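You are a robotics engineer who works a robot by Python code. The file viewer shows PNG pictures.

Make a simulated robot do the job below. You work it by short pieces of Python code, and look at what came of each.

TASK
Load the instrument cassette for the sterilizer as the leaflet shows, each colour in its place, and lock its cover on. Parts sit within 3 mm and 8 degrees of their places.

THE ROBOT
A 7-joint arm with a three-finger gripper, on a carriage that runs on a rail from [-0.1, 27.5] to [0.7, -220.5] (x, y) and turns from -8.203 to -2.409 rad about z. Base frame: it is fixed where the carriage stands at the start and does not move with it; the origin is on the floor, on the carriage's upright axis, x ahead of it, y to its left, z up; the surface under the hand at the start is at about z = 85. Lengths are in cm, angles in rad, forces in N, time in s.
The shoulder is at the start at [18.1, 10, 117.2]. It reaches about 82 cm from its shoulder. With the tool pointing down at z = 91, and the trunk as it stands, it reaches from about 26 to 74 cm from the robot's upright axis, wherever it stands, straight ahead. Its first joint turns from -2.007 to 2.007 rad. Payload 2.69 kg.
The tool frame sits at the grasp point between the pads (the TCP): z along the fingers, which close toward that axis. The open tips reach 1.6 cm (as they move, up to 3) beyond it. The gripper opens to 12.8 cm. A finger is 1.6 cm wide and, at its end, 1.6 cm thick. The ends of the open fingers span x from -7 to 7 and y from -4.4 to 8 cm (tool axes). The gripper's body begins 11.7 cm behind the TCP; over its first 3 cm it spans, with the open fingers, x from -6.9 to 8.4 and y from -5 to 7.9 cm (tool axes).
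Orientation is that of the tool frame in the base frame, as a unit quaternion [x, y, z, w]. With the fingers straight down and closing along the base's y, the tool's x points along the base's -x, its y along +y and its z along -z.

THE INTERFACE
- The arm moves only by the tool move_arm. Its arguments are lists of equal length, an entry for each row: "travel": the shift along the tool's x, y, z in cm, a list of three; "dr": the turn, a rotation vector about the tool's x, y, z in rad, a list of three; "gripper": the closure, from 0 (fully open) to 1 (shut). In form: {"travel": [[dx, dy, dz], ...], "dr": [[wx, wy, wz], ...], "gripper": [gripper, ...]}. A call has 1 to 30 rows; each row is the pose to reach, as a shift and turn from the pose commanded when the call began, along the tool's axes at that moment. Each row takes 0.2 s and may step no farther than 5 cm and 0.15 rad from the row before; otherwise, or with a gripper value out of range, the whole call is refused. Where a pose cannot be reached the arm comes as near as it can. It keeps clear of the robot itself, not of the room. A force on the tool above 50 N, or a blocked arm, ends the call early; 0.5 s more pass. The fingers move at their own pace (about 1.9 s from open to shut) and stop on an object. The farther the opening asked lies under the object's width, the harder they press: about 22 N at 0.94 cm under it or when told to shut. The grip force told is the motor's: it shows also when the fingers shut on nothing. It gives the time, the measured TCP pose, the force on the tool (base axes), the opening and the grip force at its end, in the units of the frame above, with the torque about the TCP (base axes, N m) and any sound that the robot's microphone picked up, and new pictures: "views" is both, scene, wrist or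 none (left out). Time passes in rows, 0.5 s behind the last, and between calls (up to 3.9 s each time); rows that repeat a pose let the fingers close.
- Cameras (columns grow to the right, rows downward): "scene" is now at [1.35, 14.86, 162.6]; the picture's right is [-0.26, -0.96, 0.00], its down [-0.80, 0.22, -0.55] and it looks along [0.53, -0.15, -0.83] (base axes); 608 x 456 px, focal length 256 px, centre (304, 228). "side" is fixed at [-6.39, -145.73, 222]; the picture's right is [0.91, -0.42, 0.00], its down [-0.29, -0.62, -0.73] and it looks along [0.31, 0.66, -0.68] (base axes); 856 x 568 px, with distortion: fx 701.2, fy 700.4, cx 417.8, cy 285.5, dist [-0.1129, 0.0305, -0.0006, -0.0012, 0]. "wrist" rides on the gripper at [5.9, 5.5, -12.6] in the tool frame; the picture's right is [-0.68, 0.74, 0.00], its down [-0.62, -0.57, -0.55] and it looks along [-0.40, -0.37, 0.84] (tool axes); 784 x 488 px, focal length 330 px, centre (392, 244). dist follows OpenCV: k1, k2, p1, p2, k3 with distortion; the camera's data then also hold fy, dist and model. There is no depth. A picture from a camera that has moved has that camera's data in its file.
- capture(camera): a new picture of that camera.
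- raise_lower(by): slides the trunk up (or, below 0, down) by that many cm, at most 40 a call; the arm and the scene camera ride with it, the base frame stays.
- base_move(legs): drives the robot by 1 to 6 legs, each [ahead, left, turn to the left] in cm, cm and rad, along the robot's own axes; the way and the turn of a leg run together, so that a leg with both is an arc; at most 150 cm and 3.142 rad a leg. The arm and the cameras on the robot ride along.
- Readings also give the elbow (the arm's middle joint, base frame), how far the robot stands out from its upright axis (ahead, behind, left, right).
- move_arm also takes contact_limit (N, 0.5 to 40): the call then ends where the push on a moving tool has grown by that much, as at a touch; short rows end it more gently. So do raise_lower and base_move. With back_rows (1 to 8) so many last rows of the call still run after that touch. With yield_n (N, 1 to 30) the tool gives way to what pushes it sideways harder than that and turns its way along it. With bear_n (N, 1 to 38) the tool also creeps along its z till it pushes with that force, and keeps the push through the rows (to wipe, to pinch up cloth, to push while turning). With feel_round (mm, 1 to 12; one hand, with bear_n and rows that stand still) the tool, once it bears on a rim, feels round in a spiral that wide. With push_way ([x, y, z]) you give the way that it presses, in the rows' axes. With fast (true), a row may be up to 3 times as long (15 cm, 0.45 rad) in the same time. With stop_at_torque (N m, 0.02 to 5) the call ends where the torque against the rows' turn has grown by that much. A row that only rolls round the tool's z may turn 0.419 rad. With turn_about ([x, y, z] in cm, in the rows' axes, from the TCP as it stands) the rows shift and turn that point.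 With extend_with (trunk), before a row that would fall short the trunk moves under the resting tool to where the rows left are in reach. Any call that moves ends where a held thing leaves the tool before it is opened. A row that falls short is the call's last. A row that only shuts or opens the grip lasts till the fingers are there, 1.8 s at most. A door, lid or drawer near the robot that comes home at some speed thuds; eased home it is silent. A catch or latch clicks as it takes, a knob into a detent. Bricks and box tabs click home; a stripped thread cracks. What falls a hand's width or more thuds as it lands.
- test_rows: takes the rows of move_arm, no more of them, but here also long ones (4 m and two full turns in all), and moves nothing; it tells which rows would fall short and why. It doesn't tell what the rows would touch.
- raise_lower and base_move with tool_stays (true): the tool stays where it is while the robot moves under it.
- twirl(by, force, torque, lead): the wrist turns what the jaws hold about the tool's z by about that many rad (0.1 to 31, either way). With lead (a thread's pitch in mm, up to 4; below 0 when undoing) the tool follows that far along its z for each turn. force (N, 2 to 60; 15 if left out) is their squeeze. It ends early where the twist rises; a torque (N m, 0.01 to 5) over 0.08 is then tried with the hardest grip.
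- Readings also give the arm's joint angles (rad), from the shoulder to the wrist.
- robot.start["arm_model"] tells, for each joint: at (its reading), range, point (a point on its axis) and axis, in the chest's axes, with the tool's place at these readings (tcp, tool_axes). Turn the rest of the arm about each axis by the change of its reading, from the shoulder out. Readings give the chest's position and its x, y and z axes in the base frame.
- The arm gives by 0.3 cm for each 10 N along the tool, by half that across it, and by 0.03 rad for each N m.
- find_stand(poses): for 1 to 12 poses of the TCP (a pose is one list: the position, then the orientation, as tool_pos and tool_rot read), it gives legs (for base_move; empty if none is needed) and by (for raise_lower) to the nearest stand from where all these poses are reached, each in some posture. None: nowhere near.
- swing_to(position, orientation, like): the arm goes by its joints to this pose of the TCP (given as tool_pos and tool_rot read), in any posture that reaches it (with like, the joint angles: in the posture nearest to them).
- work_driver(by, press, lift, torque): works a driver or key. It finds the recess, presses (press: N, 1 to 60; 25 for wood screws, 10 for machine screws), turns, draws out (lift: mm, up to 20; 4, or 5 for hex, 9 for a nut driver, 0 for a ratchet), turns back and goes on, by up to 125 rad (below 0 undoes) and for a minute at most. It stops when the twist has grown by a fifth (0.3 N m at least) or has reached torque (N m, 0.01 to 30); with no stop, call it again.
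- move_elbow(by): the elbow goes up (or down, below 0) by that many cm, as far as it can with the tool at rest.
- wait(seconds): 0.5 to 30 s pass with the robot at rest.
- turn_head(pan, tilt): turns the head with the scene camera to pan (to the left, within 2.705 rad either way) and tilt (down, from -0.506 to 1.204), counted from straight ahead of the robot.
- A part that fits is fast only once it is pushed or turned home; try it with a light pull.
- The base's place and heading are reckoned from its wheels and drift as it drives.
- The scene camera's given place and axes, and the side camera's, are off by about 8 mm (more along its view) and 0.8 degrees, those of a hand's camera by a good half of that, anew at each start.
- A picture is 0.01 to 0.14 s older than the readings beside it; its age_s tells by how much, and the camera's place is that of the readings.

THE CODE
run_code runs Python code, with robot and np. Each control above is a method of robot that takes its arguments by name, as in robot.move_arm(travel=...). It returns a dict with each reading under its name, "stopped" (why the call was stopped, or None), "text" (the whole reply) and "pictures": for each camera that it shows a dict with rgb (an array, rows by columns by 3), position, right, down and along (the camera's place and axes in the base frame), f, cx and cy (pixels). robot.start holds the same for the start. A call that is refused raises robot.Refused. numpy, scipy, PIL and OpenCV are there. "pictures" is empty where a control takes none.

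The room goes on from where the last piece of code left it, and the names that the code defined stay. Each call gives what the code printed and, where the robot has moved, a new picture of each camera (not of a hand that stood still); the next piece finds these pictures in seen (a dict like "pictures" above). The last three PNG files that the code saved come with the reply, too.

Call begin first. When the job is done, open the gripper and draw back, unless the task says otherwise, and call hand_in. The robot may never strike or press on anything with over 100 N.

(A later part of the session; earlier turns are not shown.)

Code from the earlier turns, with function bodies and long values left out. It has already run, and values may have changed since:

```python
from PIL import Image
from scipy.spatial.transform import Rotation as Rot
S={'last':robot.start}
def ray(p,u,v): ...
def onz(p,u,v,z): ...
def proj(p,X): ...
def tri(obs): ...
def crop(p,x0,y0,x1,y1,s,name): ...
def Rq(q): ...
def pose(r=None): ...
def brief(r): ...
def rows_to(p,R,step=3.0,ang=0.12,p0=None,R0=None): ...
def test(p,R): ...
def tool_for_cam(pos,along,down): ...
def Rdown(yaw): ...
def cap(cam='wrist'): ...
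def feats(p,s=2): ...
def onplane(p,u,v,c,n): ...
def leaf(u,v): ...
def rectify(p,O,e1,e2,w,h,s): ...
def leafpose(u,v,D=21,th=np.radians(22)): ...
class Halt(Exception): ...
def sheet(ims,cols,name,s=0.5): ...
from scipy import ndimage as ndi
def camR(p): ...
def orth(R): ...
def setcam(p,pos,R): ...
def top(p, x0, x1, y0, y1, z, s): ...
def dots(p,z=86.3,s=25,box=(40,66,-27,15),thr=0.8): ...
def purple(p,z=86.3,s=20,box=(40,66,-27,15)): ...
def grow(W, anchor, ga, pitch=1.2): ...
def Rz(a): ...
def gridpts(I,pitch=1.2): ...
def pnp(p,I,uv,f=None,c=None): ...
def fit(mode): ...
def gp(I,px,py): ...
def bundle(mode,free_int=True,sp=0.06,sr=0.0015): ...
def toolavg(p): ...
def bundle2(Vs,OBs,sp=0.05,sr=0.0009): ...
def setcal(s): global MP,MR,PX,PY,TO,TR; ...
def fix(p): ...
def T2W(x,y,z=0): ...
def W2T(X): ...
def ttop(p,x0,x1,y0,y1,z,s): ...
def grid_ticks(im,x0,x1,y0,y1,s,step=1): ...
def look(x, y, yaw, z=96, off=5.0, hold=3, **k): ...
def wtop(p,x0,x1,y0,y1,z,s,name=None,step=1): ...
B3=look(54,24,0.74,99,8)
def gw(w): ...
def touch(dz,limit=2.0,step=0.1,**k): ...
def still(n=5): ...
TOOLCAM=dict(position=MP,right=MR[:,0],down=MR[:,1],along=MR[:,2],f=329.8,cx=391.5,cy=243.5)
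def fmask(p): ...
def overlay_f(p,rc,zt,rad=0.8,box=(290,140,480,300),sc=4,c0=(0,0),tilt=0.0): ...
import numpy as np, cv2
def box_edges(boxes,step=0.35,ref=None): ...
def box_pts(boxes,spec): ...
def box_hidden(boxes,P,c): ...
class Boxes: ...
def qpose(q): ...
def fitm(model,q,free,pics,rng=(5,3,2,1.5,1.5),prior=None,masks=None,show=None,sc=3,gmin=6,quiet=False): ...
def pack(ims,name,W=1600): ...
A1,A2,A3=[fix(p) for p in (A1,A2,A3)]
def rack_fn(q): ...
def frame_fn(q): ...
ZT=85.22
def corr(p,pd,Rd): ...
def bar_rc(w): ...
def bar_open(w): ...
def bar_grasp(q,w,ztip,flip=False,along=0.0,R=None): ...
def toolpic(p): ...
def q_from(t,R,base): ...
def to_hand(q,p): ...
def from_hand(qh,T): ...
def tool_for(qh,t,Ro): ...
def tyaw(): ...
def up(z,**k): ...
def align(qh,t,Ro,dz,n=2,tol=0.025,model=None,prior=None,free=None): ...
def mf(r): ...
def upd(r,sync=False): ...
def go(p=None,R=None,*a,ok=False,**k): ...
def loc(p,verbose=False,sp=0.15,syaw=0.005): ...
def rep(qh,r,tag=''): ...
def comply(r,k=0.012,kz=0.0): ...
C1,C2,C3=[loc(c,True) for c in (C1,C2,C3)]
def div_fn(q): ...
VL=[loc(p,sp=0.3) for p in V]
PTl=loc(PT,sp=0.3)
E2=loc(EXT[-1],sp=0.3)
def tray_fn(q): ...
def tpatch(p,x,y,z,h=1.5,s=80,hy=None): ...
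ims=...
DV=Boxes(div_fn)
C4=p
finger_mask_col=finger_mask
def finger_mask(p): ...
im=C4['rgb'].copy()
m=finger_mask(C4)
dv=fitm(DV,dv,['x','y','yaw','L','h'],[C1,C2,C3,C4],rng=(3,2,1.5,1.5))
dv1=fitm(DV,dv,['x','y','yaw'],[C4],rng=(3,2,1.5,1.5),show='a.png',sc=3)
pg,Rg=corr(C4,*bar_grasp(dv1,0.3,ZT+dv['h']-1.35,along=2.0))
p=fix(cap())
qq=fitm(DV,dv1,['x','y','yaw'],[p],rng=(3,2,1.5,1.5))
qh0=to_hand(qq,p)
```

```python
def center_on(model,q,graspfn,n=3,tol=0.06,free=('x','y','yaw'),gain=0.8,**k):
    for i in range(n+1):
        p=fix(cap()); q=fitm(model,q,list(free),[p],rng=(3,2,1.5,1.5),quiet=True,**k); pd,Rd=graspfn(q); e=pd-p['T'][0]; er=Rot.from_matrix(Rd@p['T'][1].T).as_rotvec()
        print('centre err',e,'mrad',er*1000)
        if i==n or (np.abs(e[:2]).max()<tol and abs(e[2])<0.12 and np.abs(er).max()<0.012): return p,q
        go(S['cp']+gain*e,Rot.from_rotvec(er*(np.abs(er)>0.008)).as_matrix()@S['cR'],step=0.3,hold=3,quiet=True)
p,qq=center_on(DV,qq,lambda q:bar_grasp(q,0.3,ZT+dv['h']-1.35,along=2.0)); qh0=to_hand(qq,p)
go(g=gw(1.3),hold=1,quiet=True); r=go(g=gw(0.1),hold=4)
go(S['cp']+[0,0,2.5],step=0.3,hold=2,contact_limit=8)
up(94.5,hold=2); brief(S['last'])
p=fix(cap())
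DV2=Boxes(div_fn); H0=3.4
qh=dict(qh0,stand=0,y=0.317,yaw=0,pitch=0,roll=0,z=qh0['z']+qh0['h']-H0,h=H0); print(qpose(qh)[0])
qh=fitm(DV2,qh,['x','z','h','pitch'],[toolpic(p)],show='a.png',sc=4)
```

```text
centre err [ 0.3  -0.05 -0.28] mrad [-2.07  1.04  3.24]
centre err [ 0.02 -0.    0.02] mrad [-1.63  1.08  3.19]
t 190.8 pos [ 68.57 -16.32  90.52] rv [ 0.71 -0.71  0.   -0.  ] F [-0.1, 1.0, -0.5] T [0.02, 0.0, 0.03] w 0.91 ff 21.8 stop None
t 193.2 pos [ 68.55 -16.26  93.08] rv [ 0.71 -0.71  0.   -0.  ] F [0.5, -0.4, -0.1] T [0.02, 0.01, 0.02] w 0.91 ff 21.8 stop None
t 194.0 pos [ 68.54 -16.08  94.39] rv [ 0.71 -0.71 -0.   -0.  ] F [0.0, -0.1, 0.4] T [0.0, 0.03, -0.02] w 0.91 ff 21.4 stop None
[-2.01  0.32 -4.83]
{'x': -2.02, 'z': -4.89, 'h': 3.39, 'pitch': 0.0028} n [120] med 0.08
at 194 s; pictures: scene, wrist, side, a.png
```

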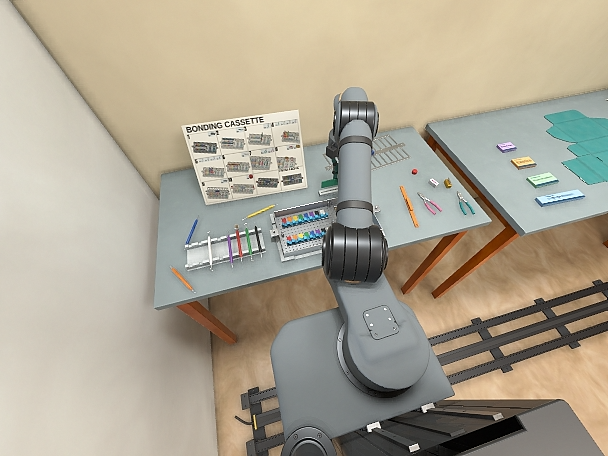

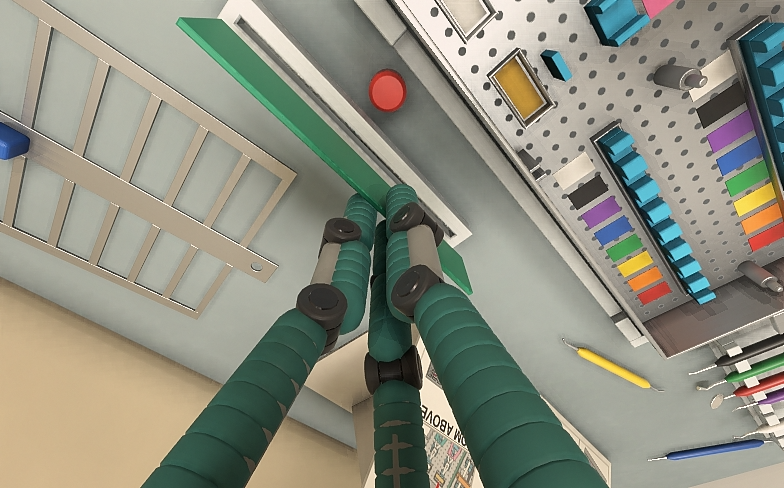

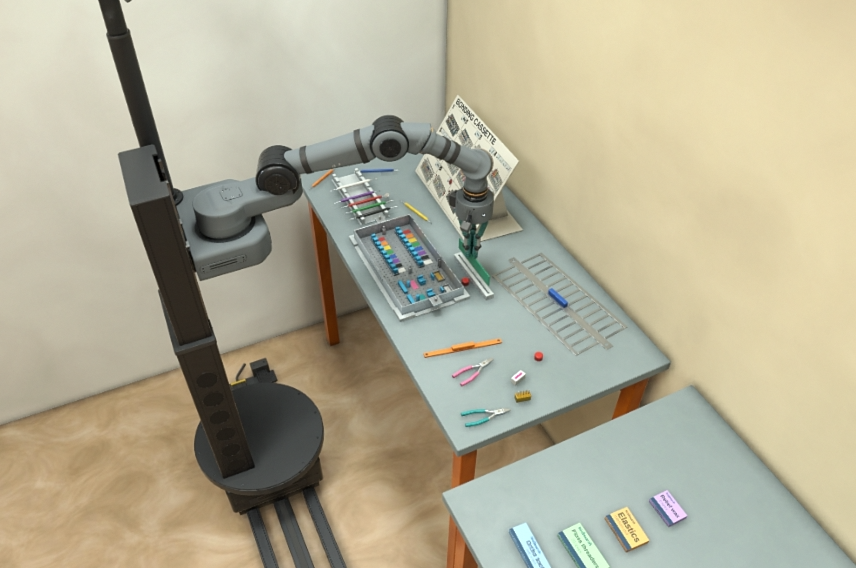

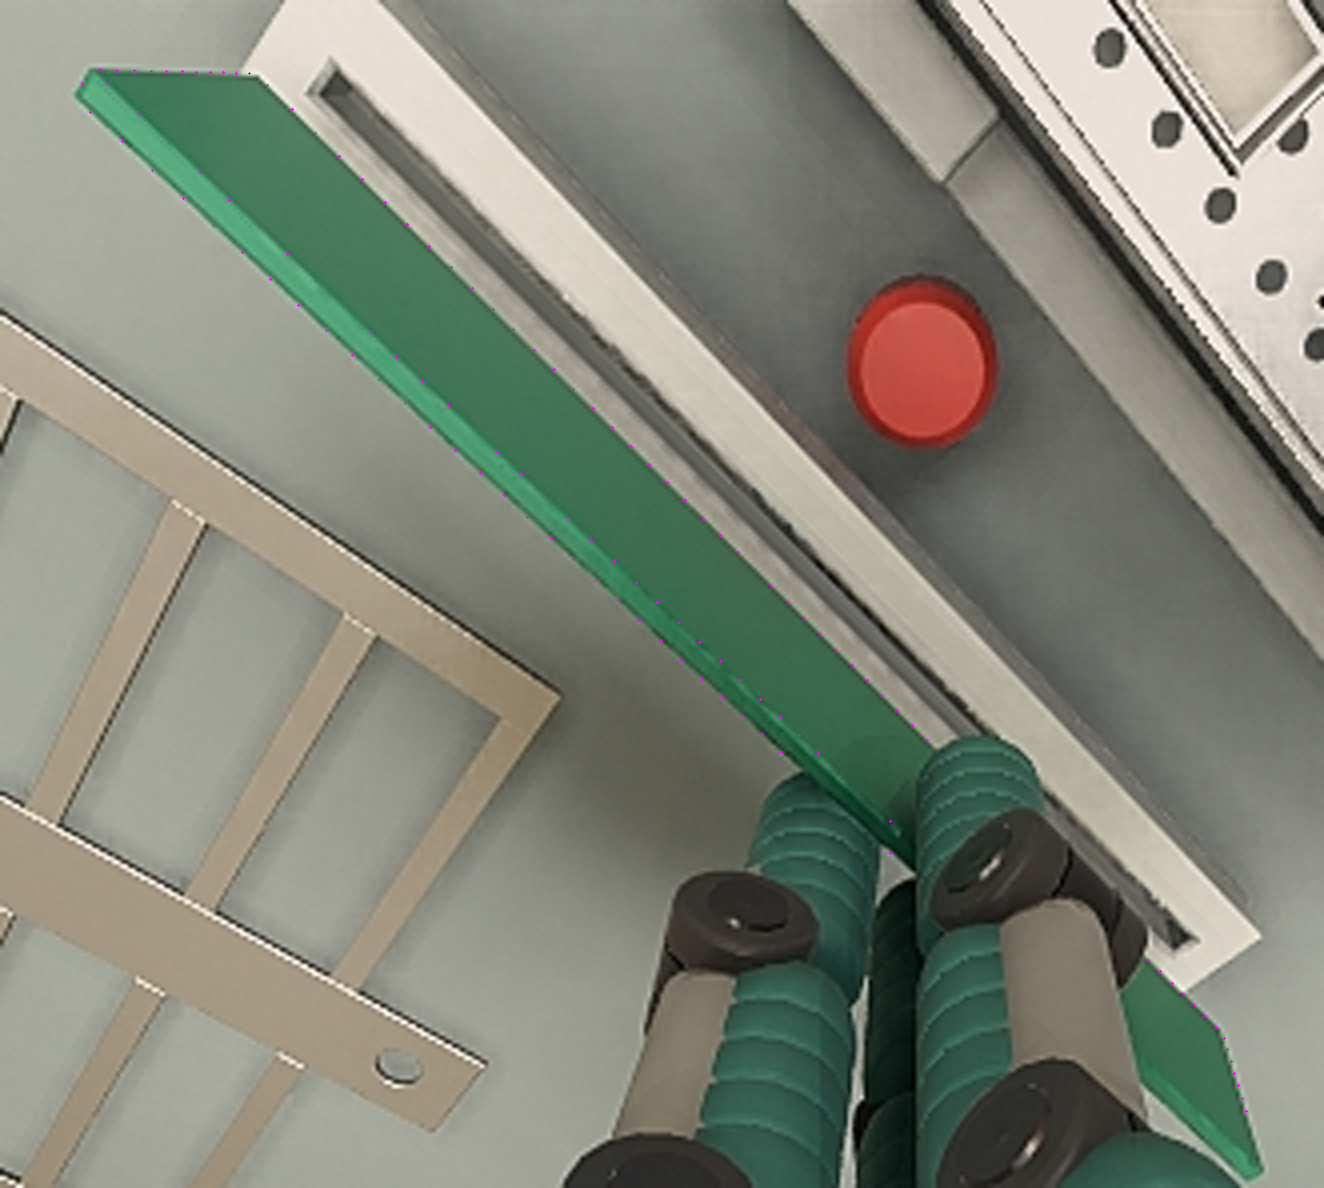

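```python
def insert(qh,t,Ro,zend=-0.1,step=0.2,fmax=4.0,gain=0.6,nmax=30,verbose=True,r=None):
    r=r or S['last']; p=loc(cap())
    for i in range(nmax):
        q=from_hand(qh,p['T']); o=qpose(q)[0]; e=t-o; F=mf(r)
        if F[2]>fmax or -e[2]<=zend: break
        lat=np.r_[e[:2]*gain*(np.abs(e[:2])>0.02),0] if (np.hypot(*F[:2])<1.3 and 'ob' in p) else comply(r)
        pd,Rd=tool_for(qh,t,Ro); er=Rot.from_matrix(Rd@p['T'][1].T).as_rotvec(); er=er*(np.abs(er)>0.004)*0.5
        r=go(S['cp']+np.clip(lat,-.15,.15)+[0,0,-step],Rot.from_rotvec(er).as_matrix()@S['cR'],hold=4,quiet=True)
        p=rep(qh,r) if verbose else loc(cap())
        if 'heard' in r['text']: break
    return r,p
up(98)
t=T2W(0,-4.0); Ro=Rz(tyaw()); pd,Rd=tool_for(qh,t,Ro)
go(np.r_[pd[:2],98],Rd,quiet=True)
go(pd+[0,0,4.8],step=1.0,contact_limit=4,hold=2)
p,qh=align(qh,t,Ro,4.2)
qh2=fitm(DV2,qh,['x','z','pitch'],[toolpic(p)],rng=(2,1.5))
r,p=insert(qh,t,Ro,zend=2.4,fmax=2.5)
```

```text
t 199.7 pos [ 54.7  -10.57  95.09] rv [-0.  1. -0.  0.] F [-0.7, 0.5, -0.6] T [0.01, -0.03, -0.01] w 0.87 ff 22.0 stop None
align err [ 0.02 -0.1  -0.53] mrad [ 3.67 -0.75 -3.76] dots 97
align err [ 0.05  0.01 -0.04] mrad [ 3.3  -1.19 -3.79] dots 93
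align err [0.05 0.03 0.06] mrad [-5.14  1.4   5.09] dots 93
{'x': -2.02, 'z': -4.9, 'pitch': 0.0046} n [122] med 0.14
 F [ 0.22 -0.13 -0.24] T [-0.01, 0.02, -0.02] obj [ 0.1  -4.02  3.97] ypr [-5. -1.  5.] d [-0.07 -0.01  0.02] T-cmd [ 0.06  0.04 -0.07]
 F [-0.11  0.09 -0.49] T [-0.01, 0.04, 0.03] obj [ 0.05 -4.06  3.8 ] ypr [-5.  1. -3.] d [ 0.06  0.07 -0.03] T-cmd [-0.06 -0.05 -0.01]
 F [-0.07 -0.12 -0.64] T [-0.01, -0.03, 0.01] obj [-0.04 -4.06  3.59] ypr [ 4.  0. -3.] d [ 0.05 -0.02 -0.04] T-cmd [-0.09  0.02  0.01]
 F [ 0.35  0.2  -0.13] T [0.02, -0.08, 0.0] obj [-0.04 -4.06  3.39] ypr [ 4.  1. -3.] d [-0.06  0.01 -0.02] T-cmd [-0.   -0.04 -0.02]
 F [ 0.15 -0.05 -0.38] T [0.02, -0.01, -0.01] obj [ 0.   -3.95  3.15] ypr [ 4.  1. -3.] d [-0.04 -0.02 -0.03] T-cmd [-0.02  0.06 -0.05]
 F [ 0.09 -0.44 -0.21] T [-0.01, -0.01, -0.04] obj [-0.   -3.96  2.94] ypr [ 4.  1. -3.] d [-0.05  0.04  0.02] T-cmd [-0.01  0.02 -0.1 ]
 F [0.39 1.05 0.21] T [0.05, -0.01, -0.03] obj [-0.04 -4.01  2.73] ypr [ 2.  2. -2.] d [0.09 0.02 0.06] T-cmd [-0.18  0.01 -0.16]
 F [-0.36  0.91 -0.16] T [0.02, -0.02, -0.04] obj [-0.03 -4.01  2.54] ypr [ 3.  1. -3.] d [0.01 0.02 0.06] T-cmd [-0.12  0.02 -0.15]
 F [-0.27  2.17  0.15] T [0.09, 0.05, -0.05] obj [ 0.01 -4.02  2.43] ypr [3. 3. 1.] d [-0.05 -0.03 -0.06] T-cmd [-0.04  0.03  0.06]
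 F [0.09 0.83 0.12] T [-0.01, 0.01, -0.05] obj [ 0.02 -4.02  2.18] ypr [ 3.  1. -3.] d [-0.03  0.07  0.08] T-cmd [-0.05 -0.08 -0.13]
at 213 s; pictures: scene, wrist, side
```

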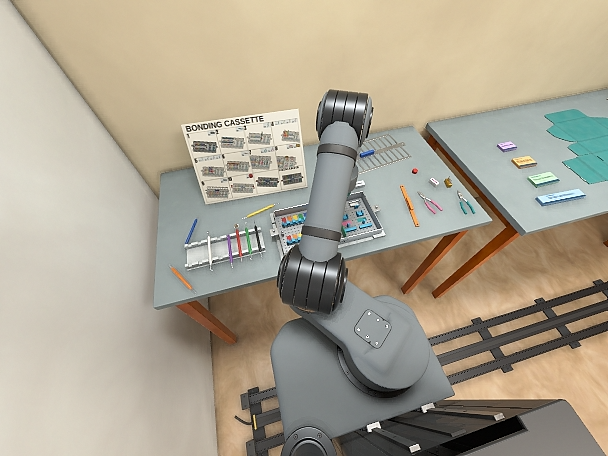

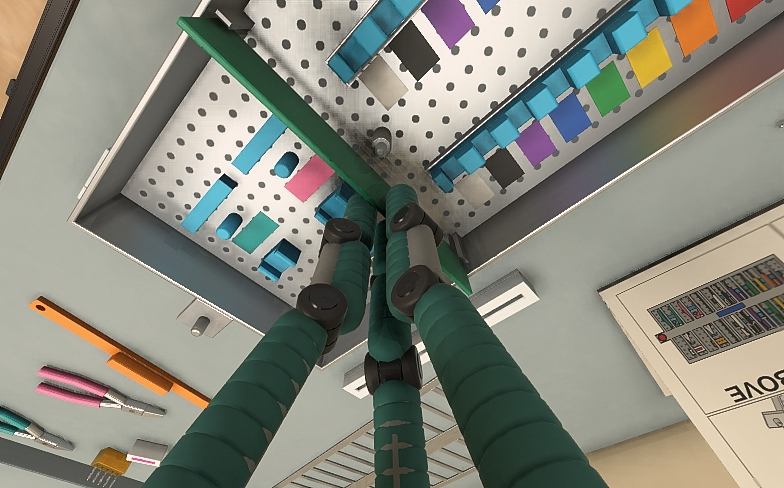

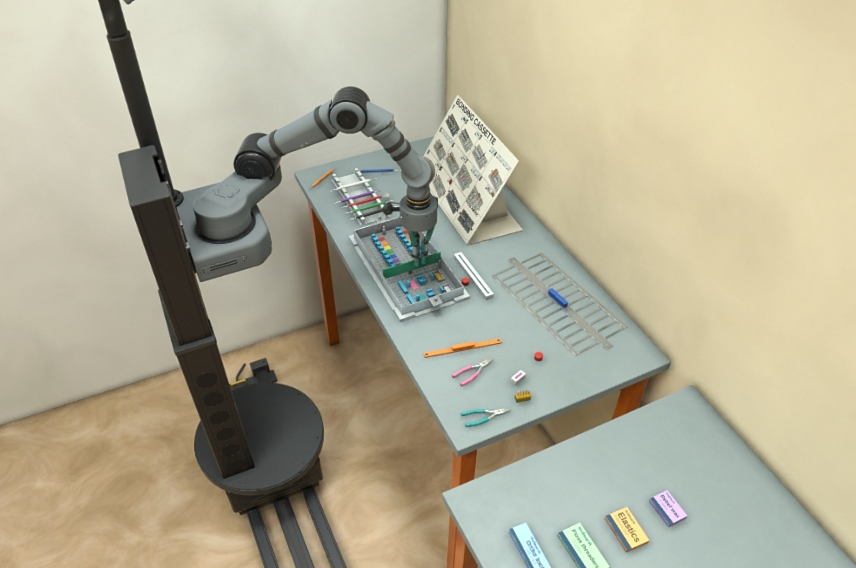

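```python
r,p=insert(qh,t,Ro,zend=0.5,step=0.35,fmax=4)
r,p=insert(qh,t,Ro,zend=-0.3,step=0.15,fmax=6,nmax=10)
```

```text
F [-0.11  0.22 -0.08] T [-0.03, -0.03, -0.06] obj [ 0.02 -4.    1.79] ypr [ 3.  1. -3.] d [-0.02  0.03  0.03] T-cmd [-0.05 -0.03 -0.11]
 F [-0.24  0.16 -0.55] T [-0.04, 0.01, -0.01] obj [ 0.03 -4.    1.48] ypr [ 3.  1. -3.] d [-0.01  0.04  0.  ] T-cmd [-0.04 -0.02 -0.05]
 F [ 0.88 -0.2  -0.43] T [0.02, -0.08, -0.01] obj [-0.04 -3.97  1.07] ypr [ 3. -0. -3.] d [-0.04  0.03  0.05] T-cmd [-0.05  0.02 -0.16]
 F [ 0.17 -0.12 -0.36] T [-0.02, -0.03, 0.0] obj [-0.04 -3.98  0.76] ypr [ 3.  0. -4.] d [-0.02 -0.01  0.05] T-cmd [-0.1   0.07 -0.11]
 F [-0.06  0.85 -0.35] T [0.0, 0.01, -0.02] obj [-0.04 -4.01  0.44] ypr [ 2.  1. -3.] d [-0.02 -0.06  0.04] T-cmd [-0.11  0.08 -0.08]
 F [-0.15  0.14 -0.1 ] T [0.02, -0.02, -0.05] obj [-0.03 -4.    0.33] ypr [ 3.  1. -3.] d [-0.02 -0.03 -0.01] T-cmd [-0.15  0.05  0.01]
 F [ 0.02  0.35 -0.03] T [-0.01, -0.01, -0.04] obj [ 0.01 -4.    0.16] ypr [ 3.  0. -3.] d [-0.06 -0.02  0.04] T-cmd [-0.08  0.05 -0.05]
 F [0.28 0.3  1.66] T [0.03, 0.02, -0.04] obj [ 0.   -4.    0.13] ypr [ 3.  1. -3.] d [-0.06 -0.03  0.04] T-cmd [-0.08  0.06  0.06]
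 F [-0.31  0.27  7.56] T [0.03, 0.08, -0.08] obj [ 0.   -4.    0.13] ypr [ 3.  1. -3.] d [-0.07 -0.03  0.04] T-cmd [-0.09  0.05  0.21]
at 223 s; pictures: scene, wrist, side
```

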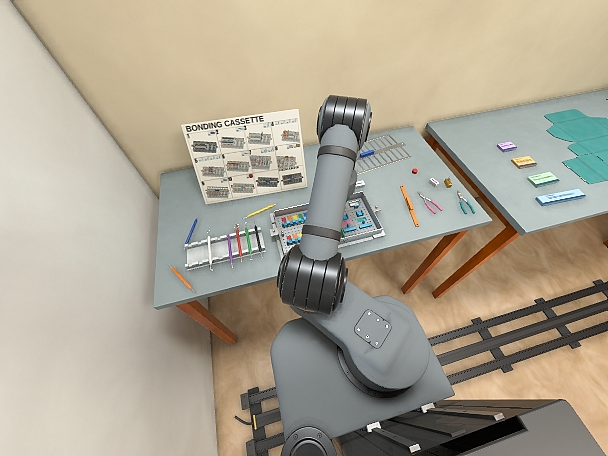

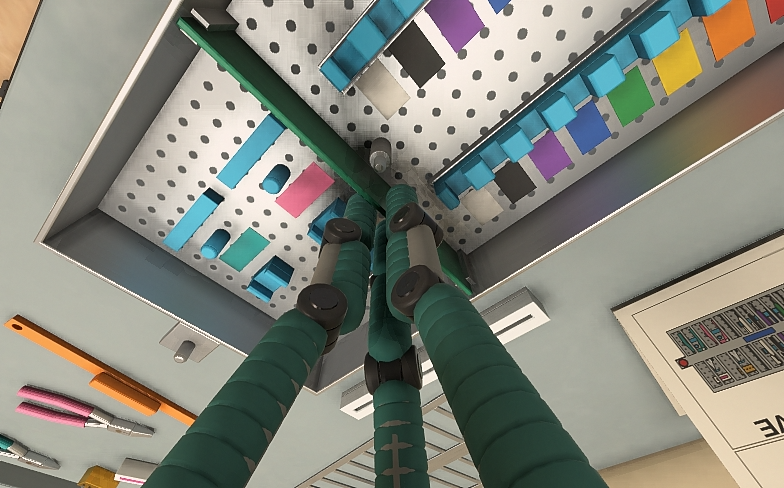

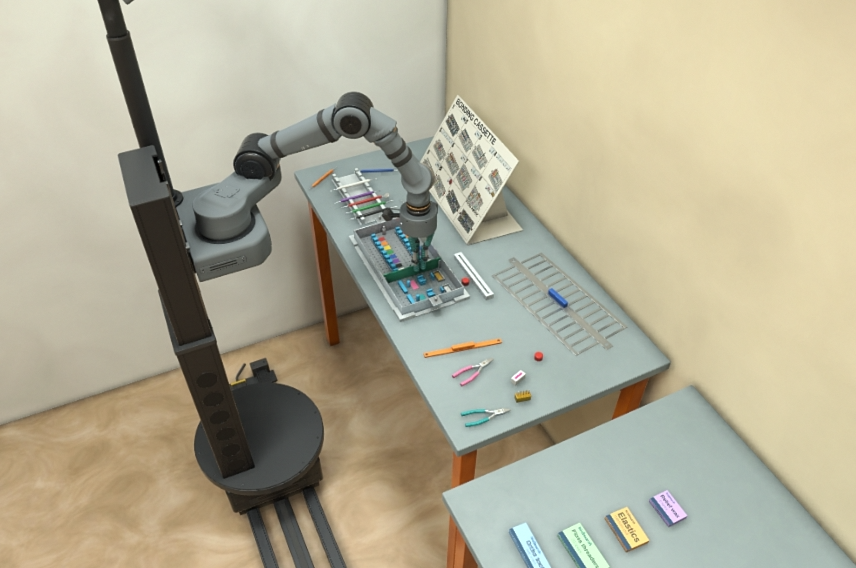

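```python
z0=S['cp'][2]
for dz in (-0.2,0.2,0.4,0.55,0.15):
    r=go(np.r_[S['cp'][:2],z0+dz],step=0.1,hold=4,quiet=True); p=rep(qh,r,str(dz))
qh2=fitm(DV2,qh,['x','z','pitch'],[toolpic(p)],rng=(2,1.5))
```

```text
-0.2 F [-1.13  1.91 12.13] T [0.14, 0.08, -0.04] obj [ 0.01 -4.02  0.12] ypr [2. 0. 0.] d [-0.03  0.04  0.1 ] T-cmd [-0.11 -0.04  0.35]
0.2 F [0.27 0.31 2.14] T [-0.01, 0.0, -0.03] obj [ 0.02 -4.01  0.13] ypr [ 2.  1. -3.] d [-0.02  0.03  0.02] T-cmd [-0.13 -0.01  0.02]
0.4 F [ 0.17  1.34 -0.63] T [0.08, -0.02, -0.06] obj [-0.02 -4.02  0.26] ypr [ 2.  0. -0.] d [ 0.04 -0.04  0.02] T-cmd [-0.22  0.04 -0.05]
0.55 F [ 0.44  0.5  -0.39] T [0.03, -0.05, -0.04] obj [-0.01 -4.02  0.36] ypr [ 3.  0. -2.] d [-0.08 -0.08  0.06] T-cmd [-0.08  0.1  -0.13]
0.15 F [0.81 2.18 2.78] T [0.08, 0.04, -0.03] obj [ 0.06 -4.02  0.13] ypr [ 3.  0. -0.] d [-0.03 -0.02 -0.  ] T-cmd [-0.07  0.02  0.1 ]
{'x': -2.03, 'z': -4.92, 'pitch': -0.0024} n [112] med 0.26
at 230 s; pictures: scene, wrist, side
```

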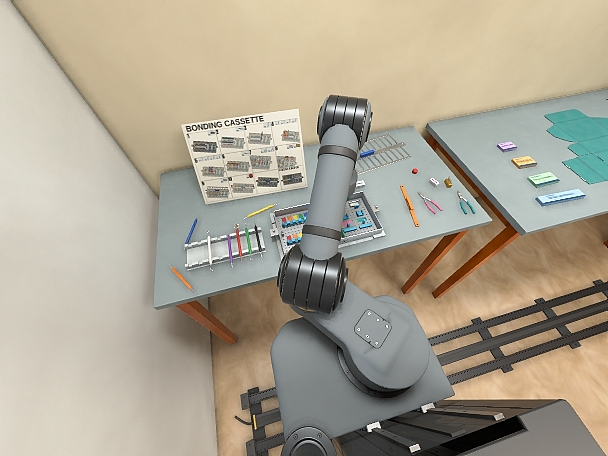

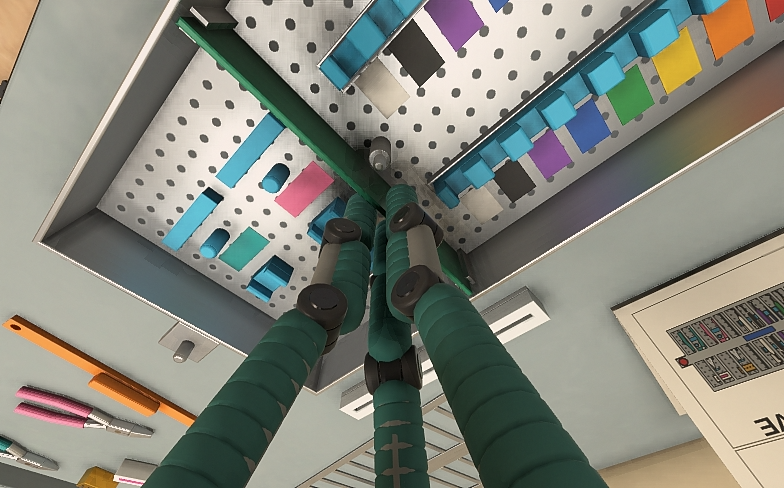

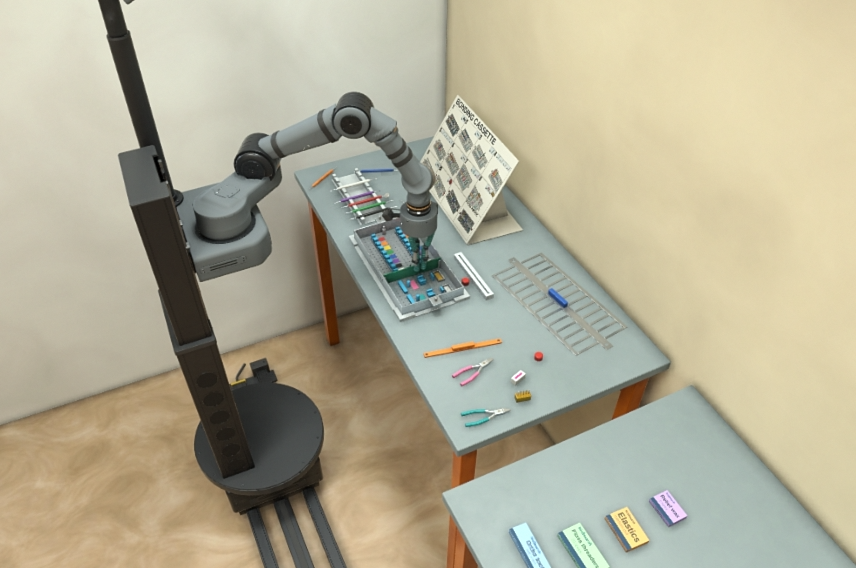

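```python
r=go(S['cp']+[0,0,0.05],g=gw(1.8),hold=4); up(95,step=1.0)
go(g=0,quiet=True)
D1=loc(look(52.7,-10,-0.83,96,9),True)
go(R=Rdown(0.8),quiet=True)
D2=loc(look(52.7,-10,2.0,96,9),True)
q=fitm(DV2,dict(qh,x=t[0],y=t[1],z=t[2],yaw=tyaw(),pitch=0,roll=0),['x','y','z','h','pitch','yaw'],[D1,D2],rng=(2,1.5,1.5),show='a.png'); print(W2T(qpose(q)[0]))
```

```text
t 231.2 pos [ 54.8  -10.76  90.36] rv [-0.  1.  0.  0.] F [0.2, -0.1, 0.1] T [0.03, 0.0, 0.01] w 1.75 ff 0.1 stop None
loc n 103 d [0.03 0.02 0.06] [ 1.65 -0.1   0.97] rms 0.10
loc n 122 d [-0.02 -0.06  0.05] [-0.66 -0.18  1.08] rms 0.11
{'x': 52.75, 'y': -10.41, 'z': 85.48, 'h': 3.47, 'pitch': -0.0006, 'yaw': 0.0049} n [187, 87] med 0.15
[ 0.03 -4.03  0.05]
at 243 s; pictures: scene, wrist, side, a.png
```

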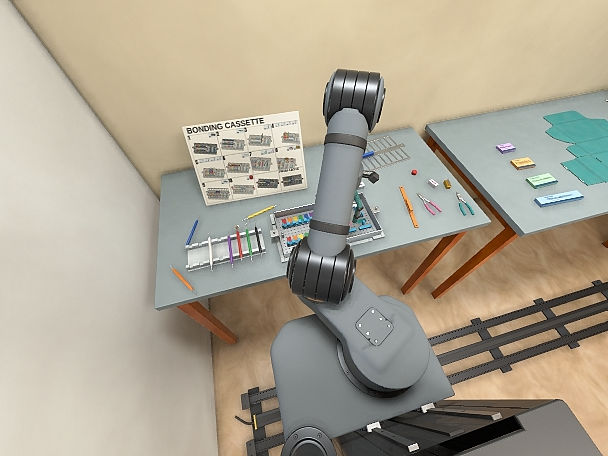

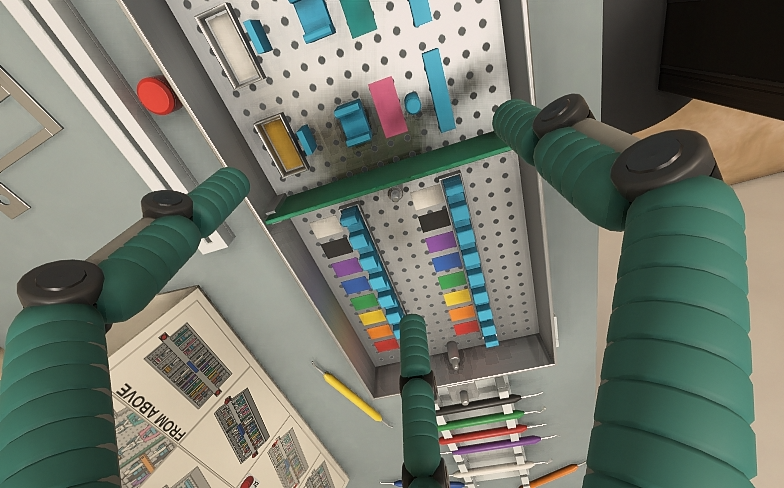

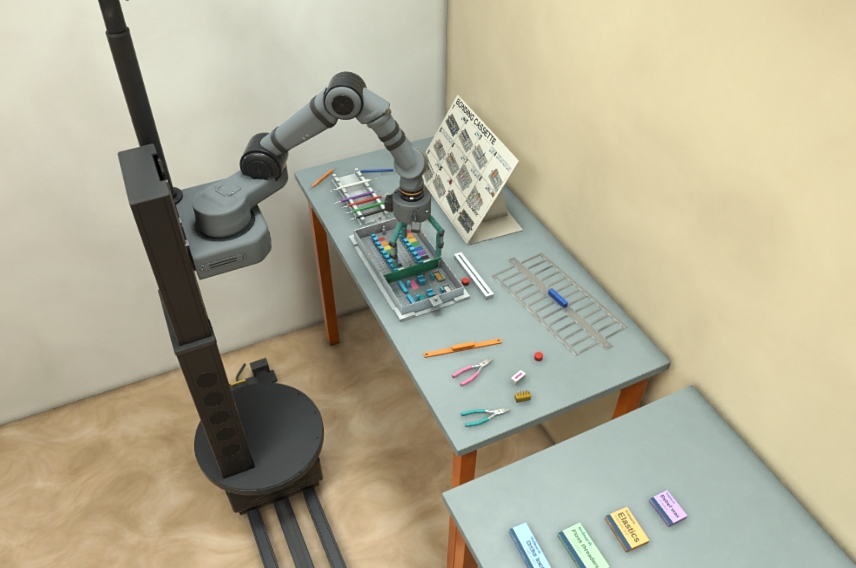

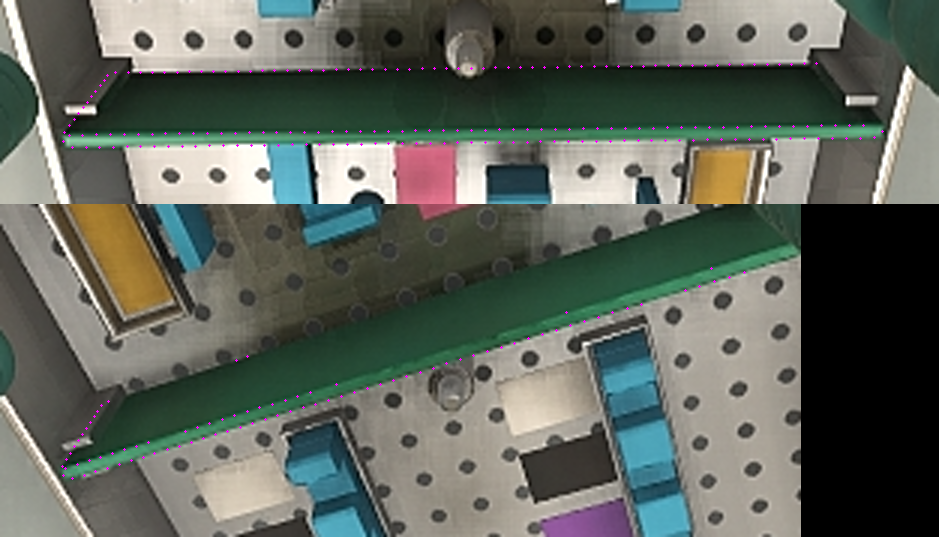

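```python
def Rx(a): return Rot.from_euler('x',a).as_matrix()
def Ry(a): return Rot.from_euler('y',a).as_matrix()
go(T2W(0,7,10),Rdown(0.6),g=gw(1.7),quiet=True)
out=[]
for th in (0.6,):
    R=Rx(-th)@Rdown(0); print(R[:,2],R[:,1])
    pt=T2W(0,7,0)-R@np.array([0,1.65,2.0])+[0,0,0.8]
    go(pt+[0,0,3],R,hold=2,quiet=True); go(pt+[0,0,0.8],step=0.5,contact_limit=3,quiet=True)
    r=touch(1.5,2.5,0.1); r=go(S['cp']+[0,0,-0.1],hold=4,quiet=True); p=loc(cap(),True); b,Rt=p['T']; rc=r['gripper_width']/2+0.8
    n=Rt.T@np.array([0,0,-1.]); h=b[2]-TO[2]; print('F',mf(r),r['ft_torque'],'n',n,'support',h-rc*n[1],'capsule',2*n[2]+0.8,'sharp',2.8*n[2]+0.8*n[1])
    go(S['cp']+[0,0,3],quiet=True)
go(T2W(0,7,11),Rdown(0.3),quiet=True);
```

```text
[ 0.   -0.56 -0.83] [ 0.    0.83 -0.56]
STOP: stopped in row 8: the force on the tool changed by as much as was asked; the commanded pose now lies on the row's line, as far along as the tool got
t 251.1 pos [52.63  0.39 89.09] rv [-0.    0.95 -0.3   0.  ] F [0.4, -0.7, 1.6] T [-0.03, -0.02, -0.03] w 1.69 ff 0.1 stop stopped in row 8: the force on the tool changed by as much as was asked; the commanded pose now lies on the row's line, as far along as the tool got
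loc n 62 d [-0.06 -0.06 -0.04] [-0.58 -0.    1.49] rms 0.19
F [0.22 0.56 1.97] [0.03, -0.03, 0.02] n [0.   0.57 0.83] support 2.652250055282253 capsule 2.450101572641045 sharp 2.762183697844554
at 255 s; pictures: scene, wrist, side
```

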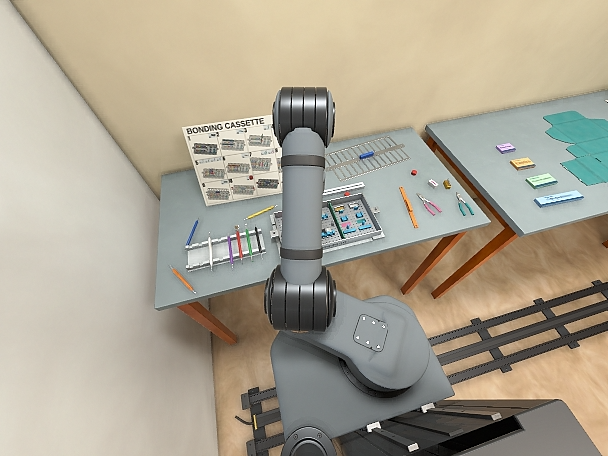

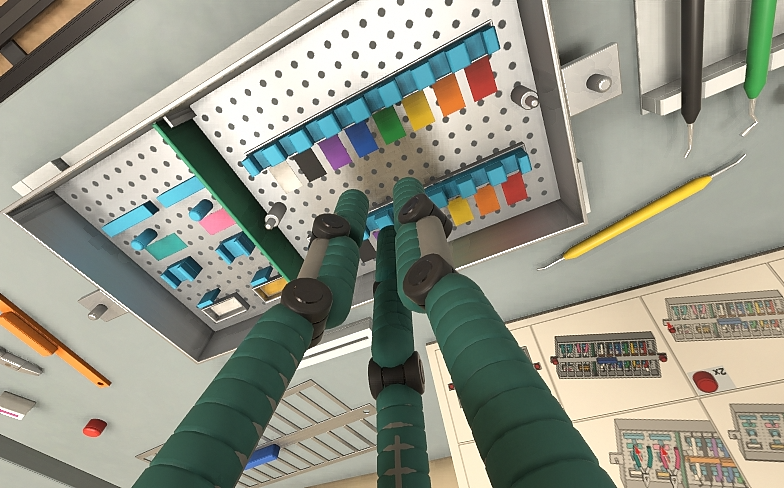

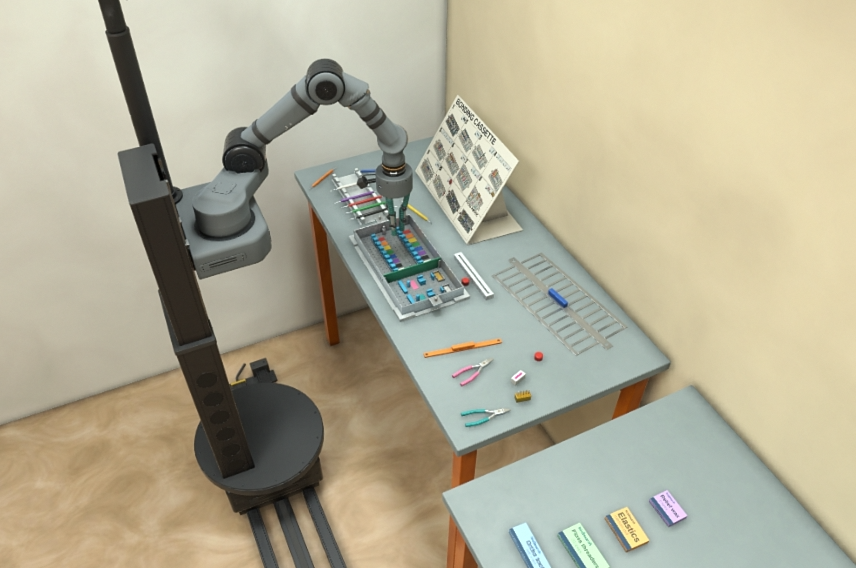

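```python
def retray(ps,sp=1.0):
    global TO,TR
    for it in range(2):
        ds=[]; ys=[]
        for p in ps:
            q=loc(p,sp=sp,syaw=0.03); f=fix(p)
            if 'ob' not in q or q is f: continue
            dR=camR(f)@camR(q).T; ds.append(f['position']+dR@(TO-q['position'])); ys.append(Rot.from_matrix(dR).as_rotvec()[2])
        ds=np.array(ds); print('tray',ds.round(2).tolist(),np.round(ys,4))
        TO=np.r_[ds.mean(0)[:2],TO[2]]; TR=Rz(np.mean(ys))@TR
    print('TO',TO,'yaw',tyaw())
def drive(left):
    r=robot.base_move(legs=[[0,left,0]]); upd(r,True); brief(r); print(r['robot x, y, heading']); return r
drive(15)
go(g=0,quiet=True)
ps=[look(52.7,-2,-0.83,97,9),look(52.7,2,0.0,98,9),look(52.7,0,0.74,97,9)]
print([purple(fix(p)).round(2).tolist() for p in ps], T2W(6.6,3.65))
retray(ps)
```

```text
t 256.6 pos [52.74 15.35 96.41] rv [-0.15  0.99 -0.    0.  ] F [-0.6, -0.6, -0.1] T [0.02, 0.02, -0.01] w 1.73 ff 0.1 stop None
[0.13, 15.02, -0.003]
[[[50.73, -2.35], [58.99, -2.31]], [[50.56, -2.3], [58.84, -2.27]], [[50.57, -2.56], [58.78, -2.55]]] [59.28 -2.71 85.43]
tray [[52.64, -6.35, 85.48], [52.69, -6.37, 85.38], [52.72, -6.34, 85.41]] [-0. -0. -0.]
tray [[52.64, -6.35, 85.48], [52.69, -6.37, 85.38], [52.72, -6.34, 85.41]] [-0.  0.  0.]
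TO [52.68 -6.35 85.43] yaw 0.003316456143048548
at 265 s; pictures: scene, wrist, side
```

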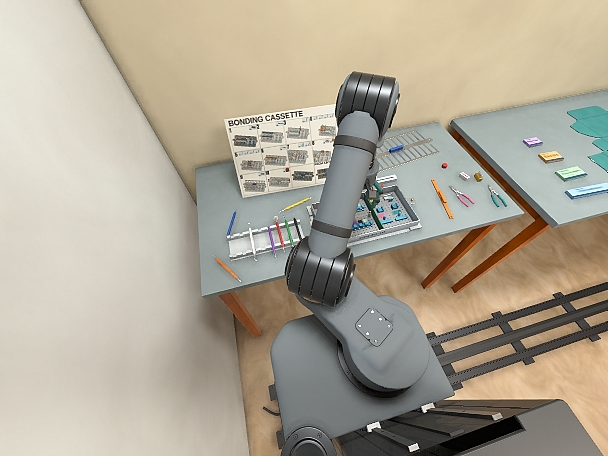

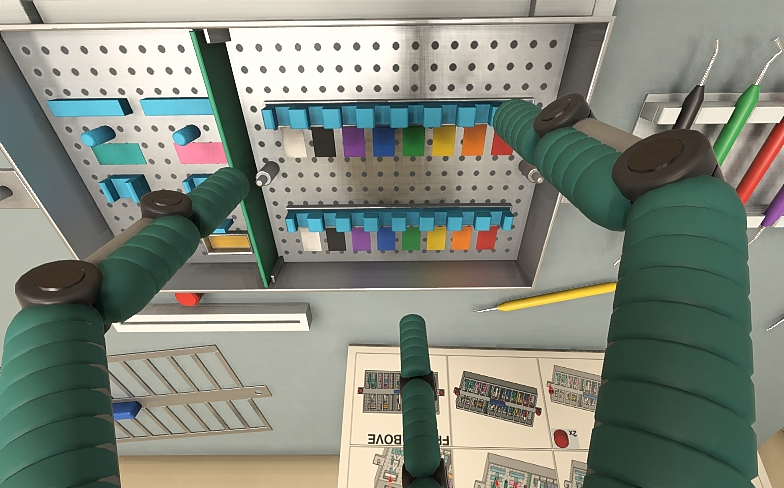

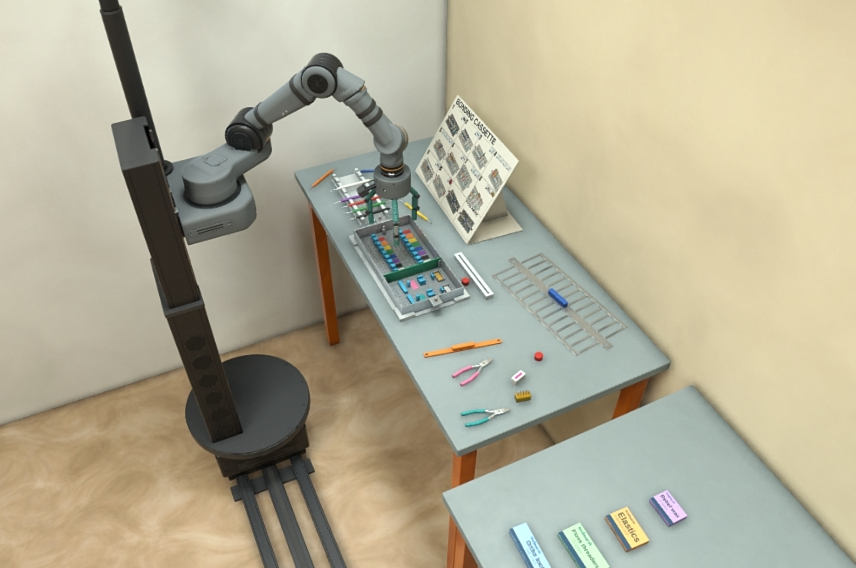

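```python
go([52,15,96],Rdown(0),g=gw(2.0),quiet=True)
H1=look(52,26,-0.83,92.5,5)
H2=look(50,26,0.74,92.5,6)
H3=look(52.5,28,2.3,92.5,5)
H4=look(52.5,36,2.3,92.5,5)
pack([wtop(p,42,63,17,39,87.2,36) for p in (H1,H2,H3,H4)],'a.png')
```

```text
at 277 s; pictures: scene, wrist, side, a.png
```

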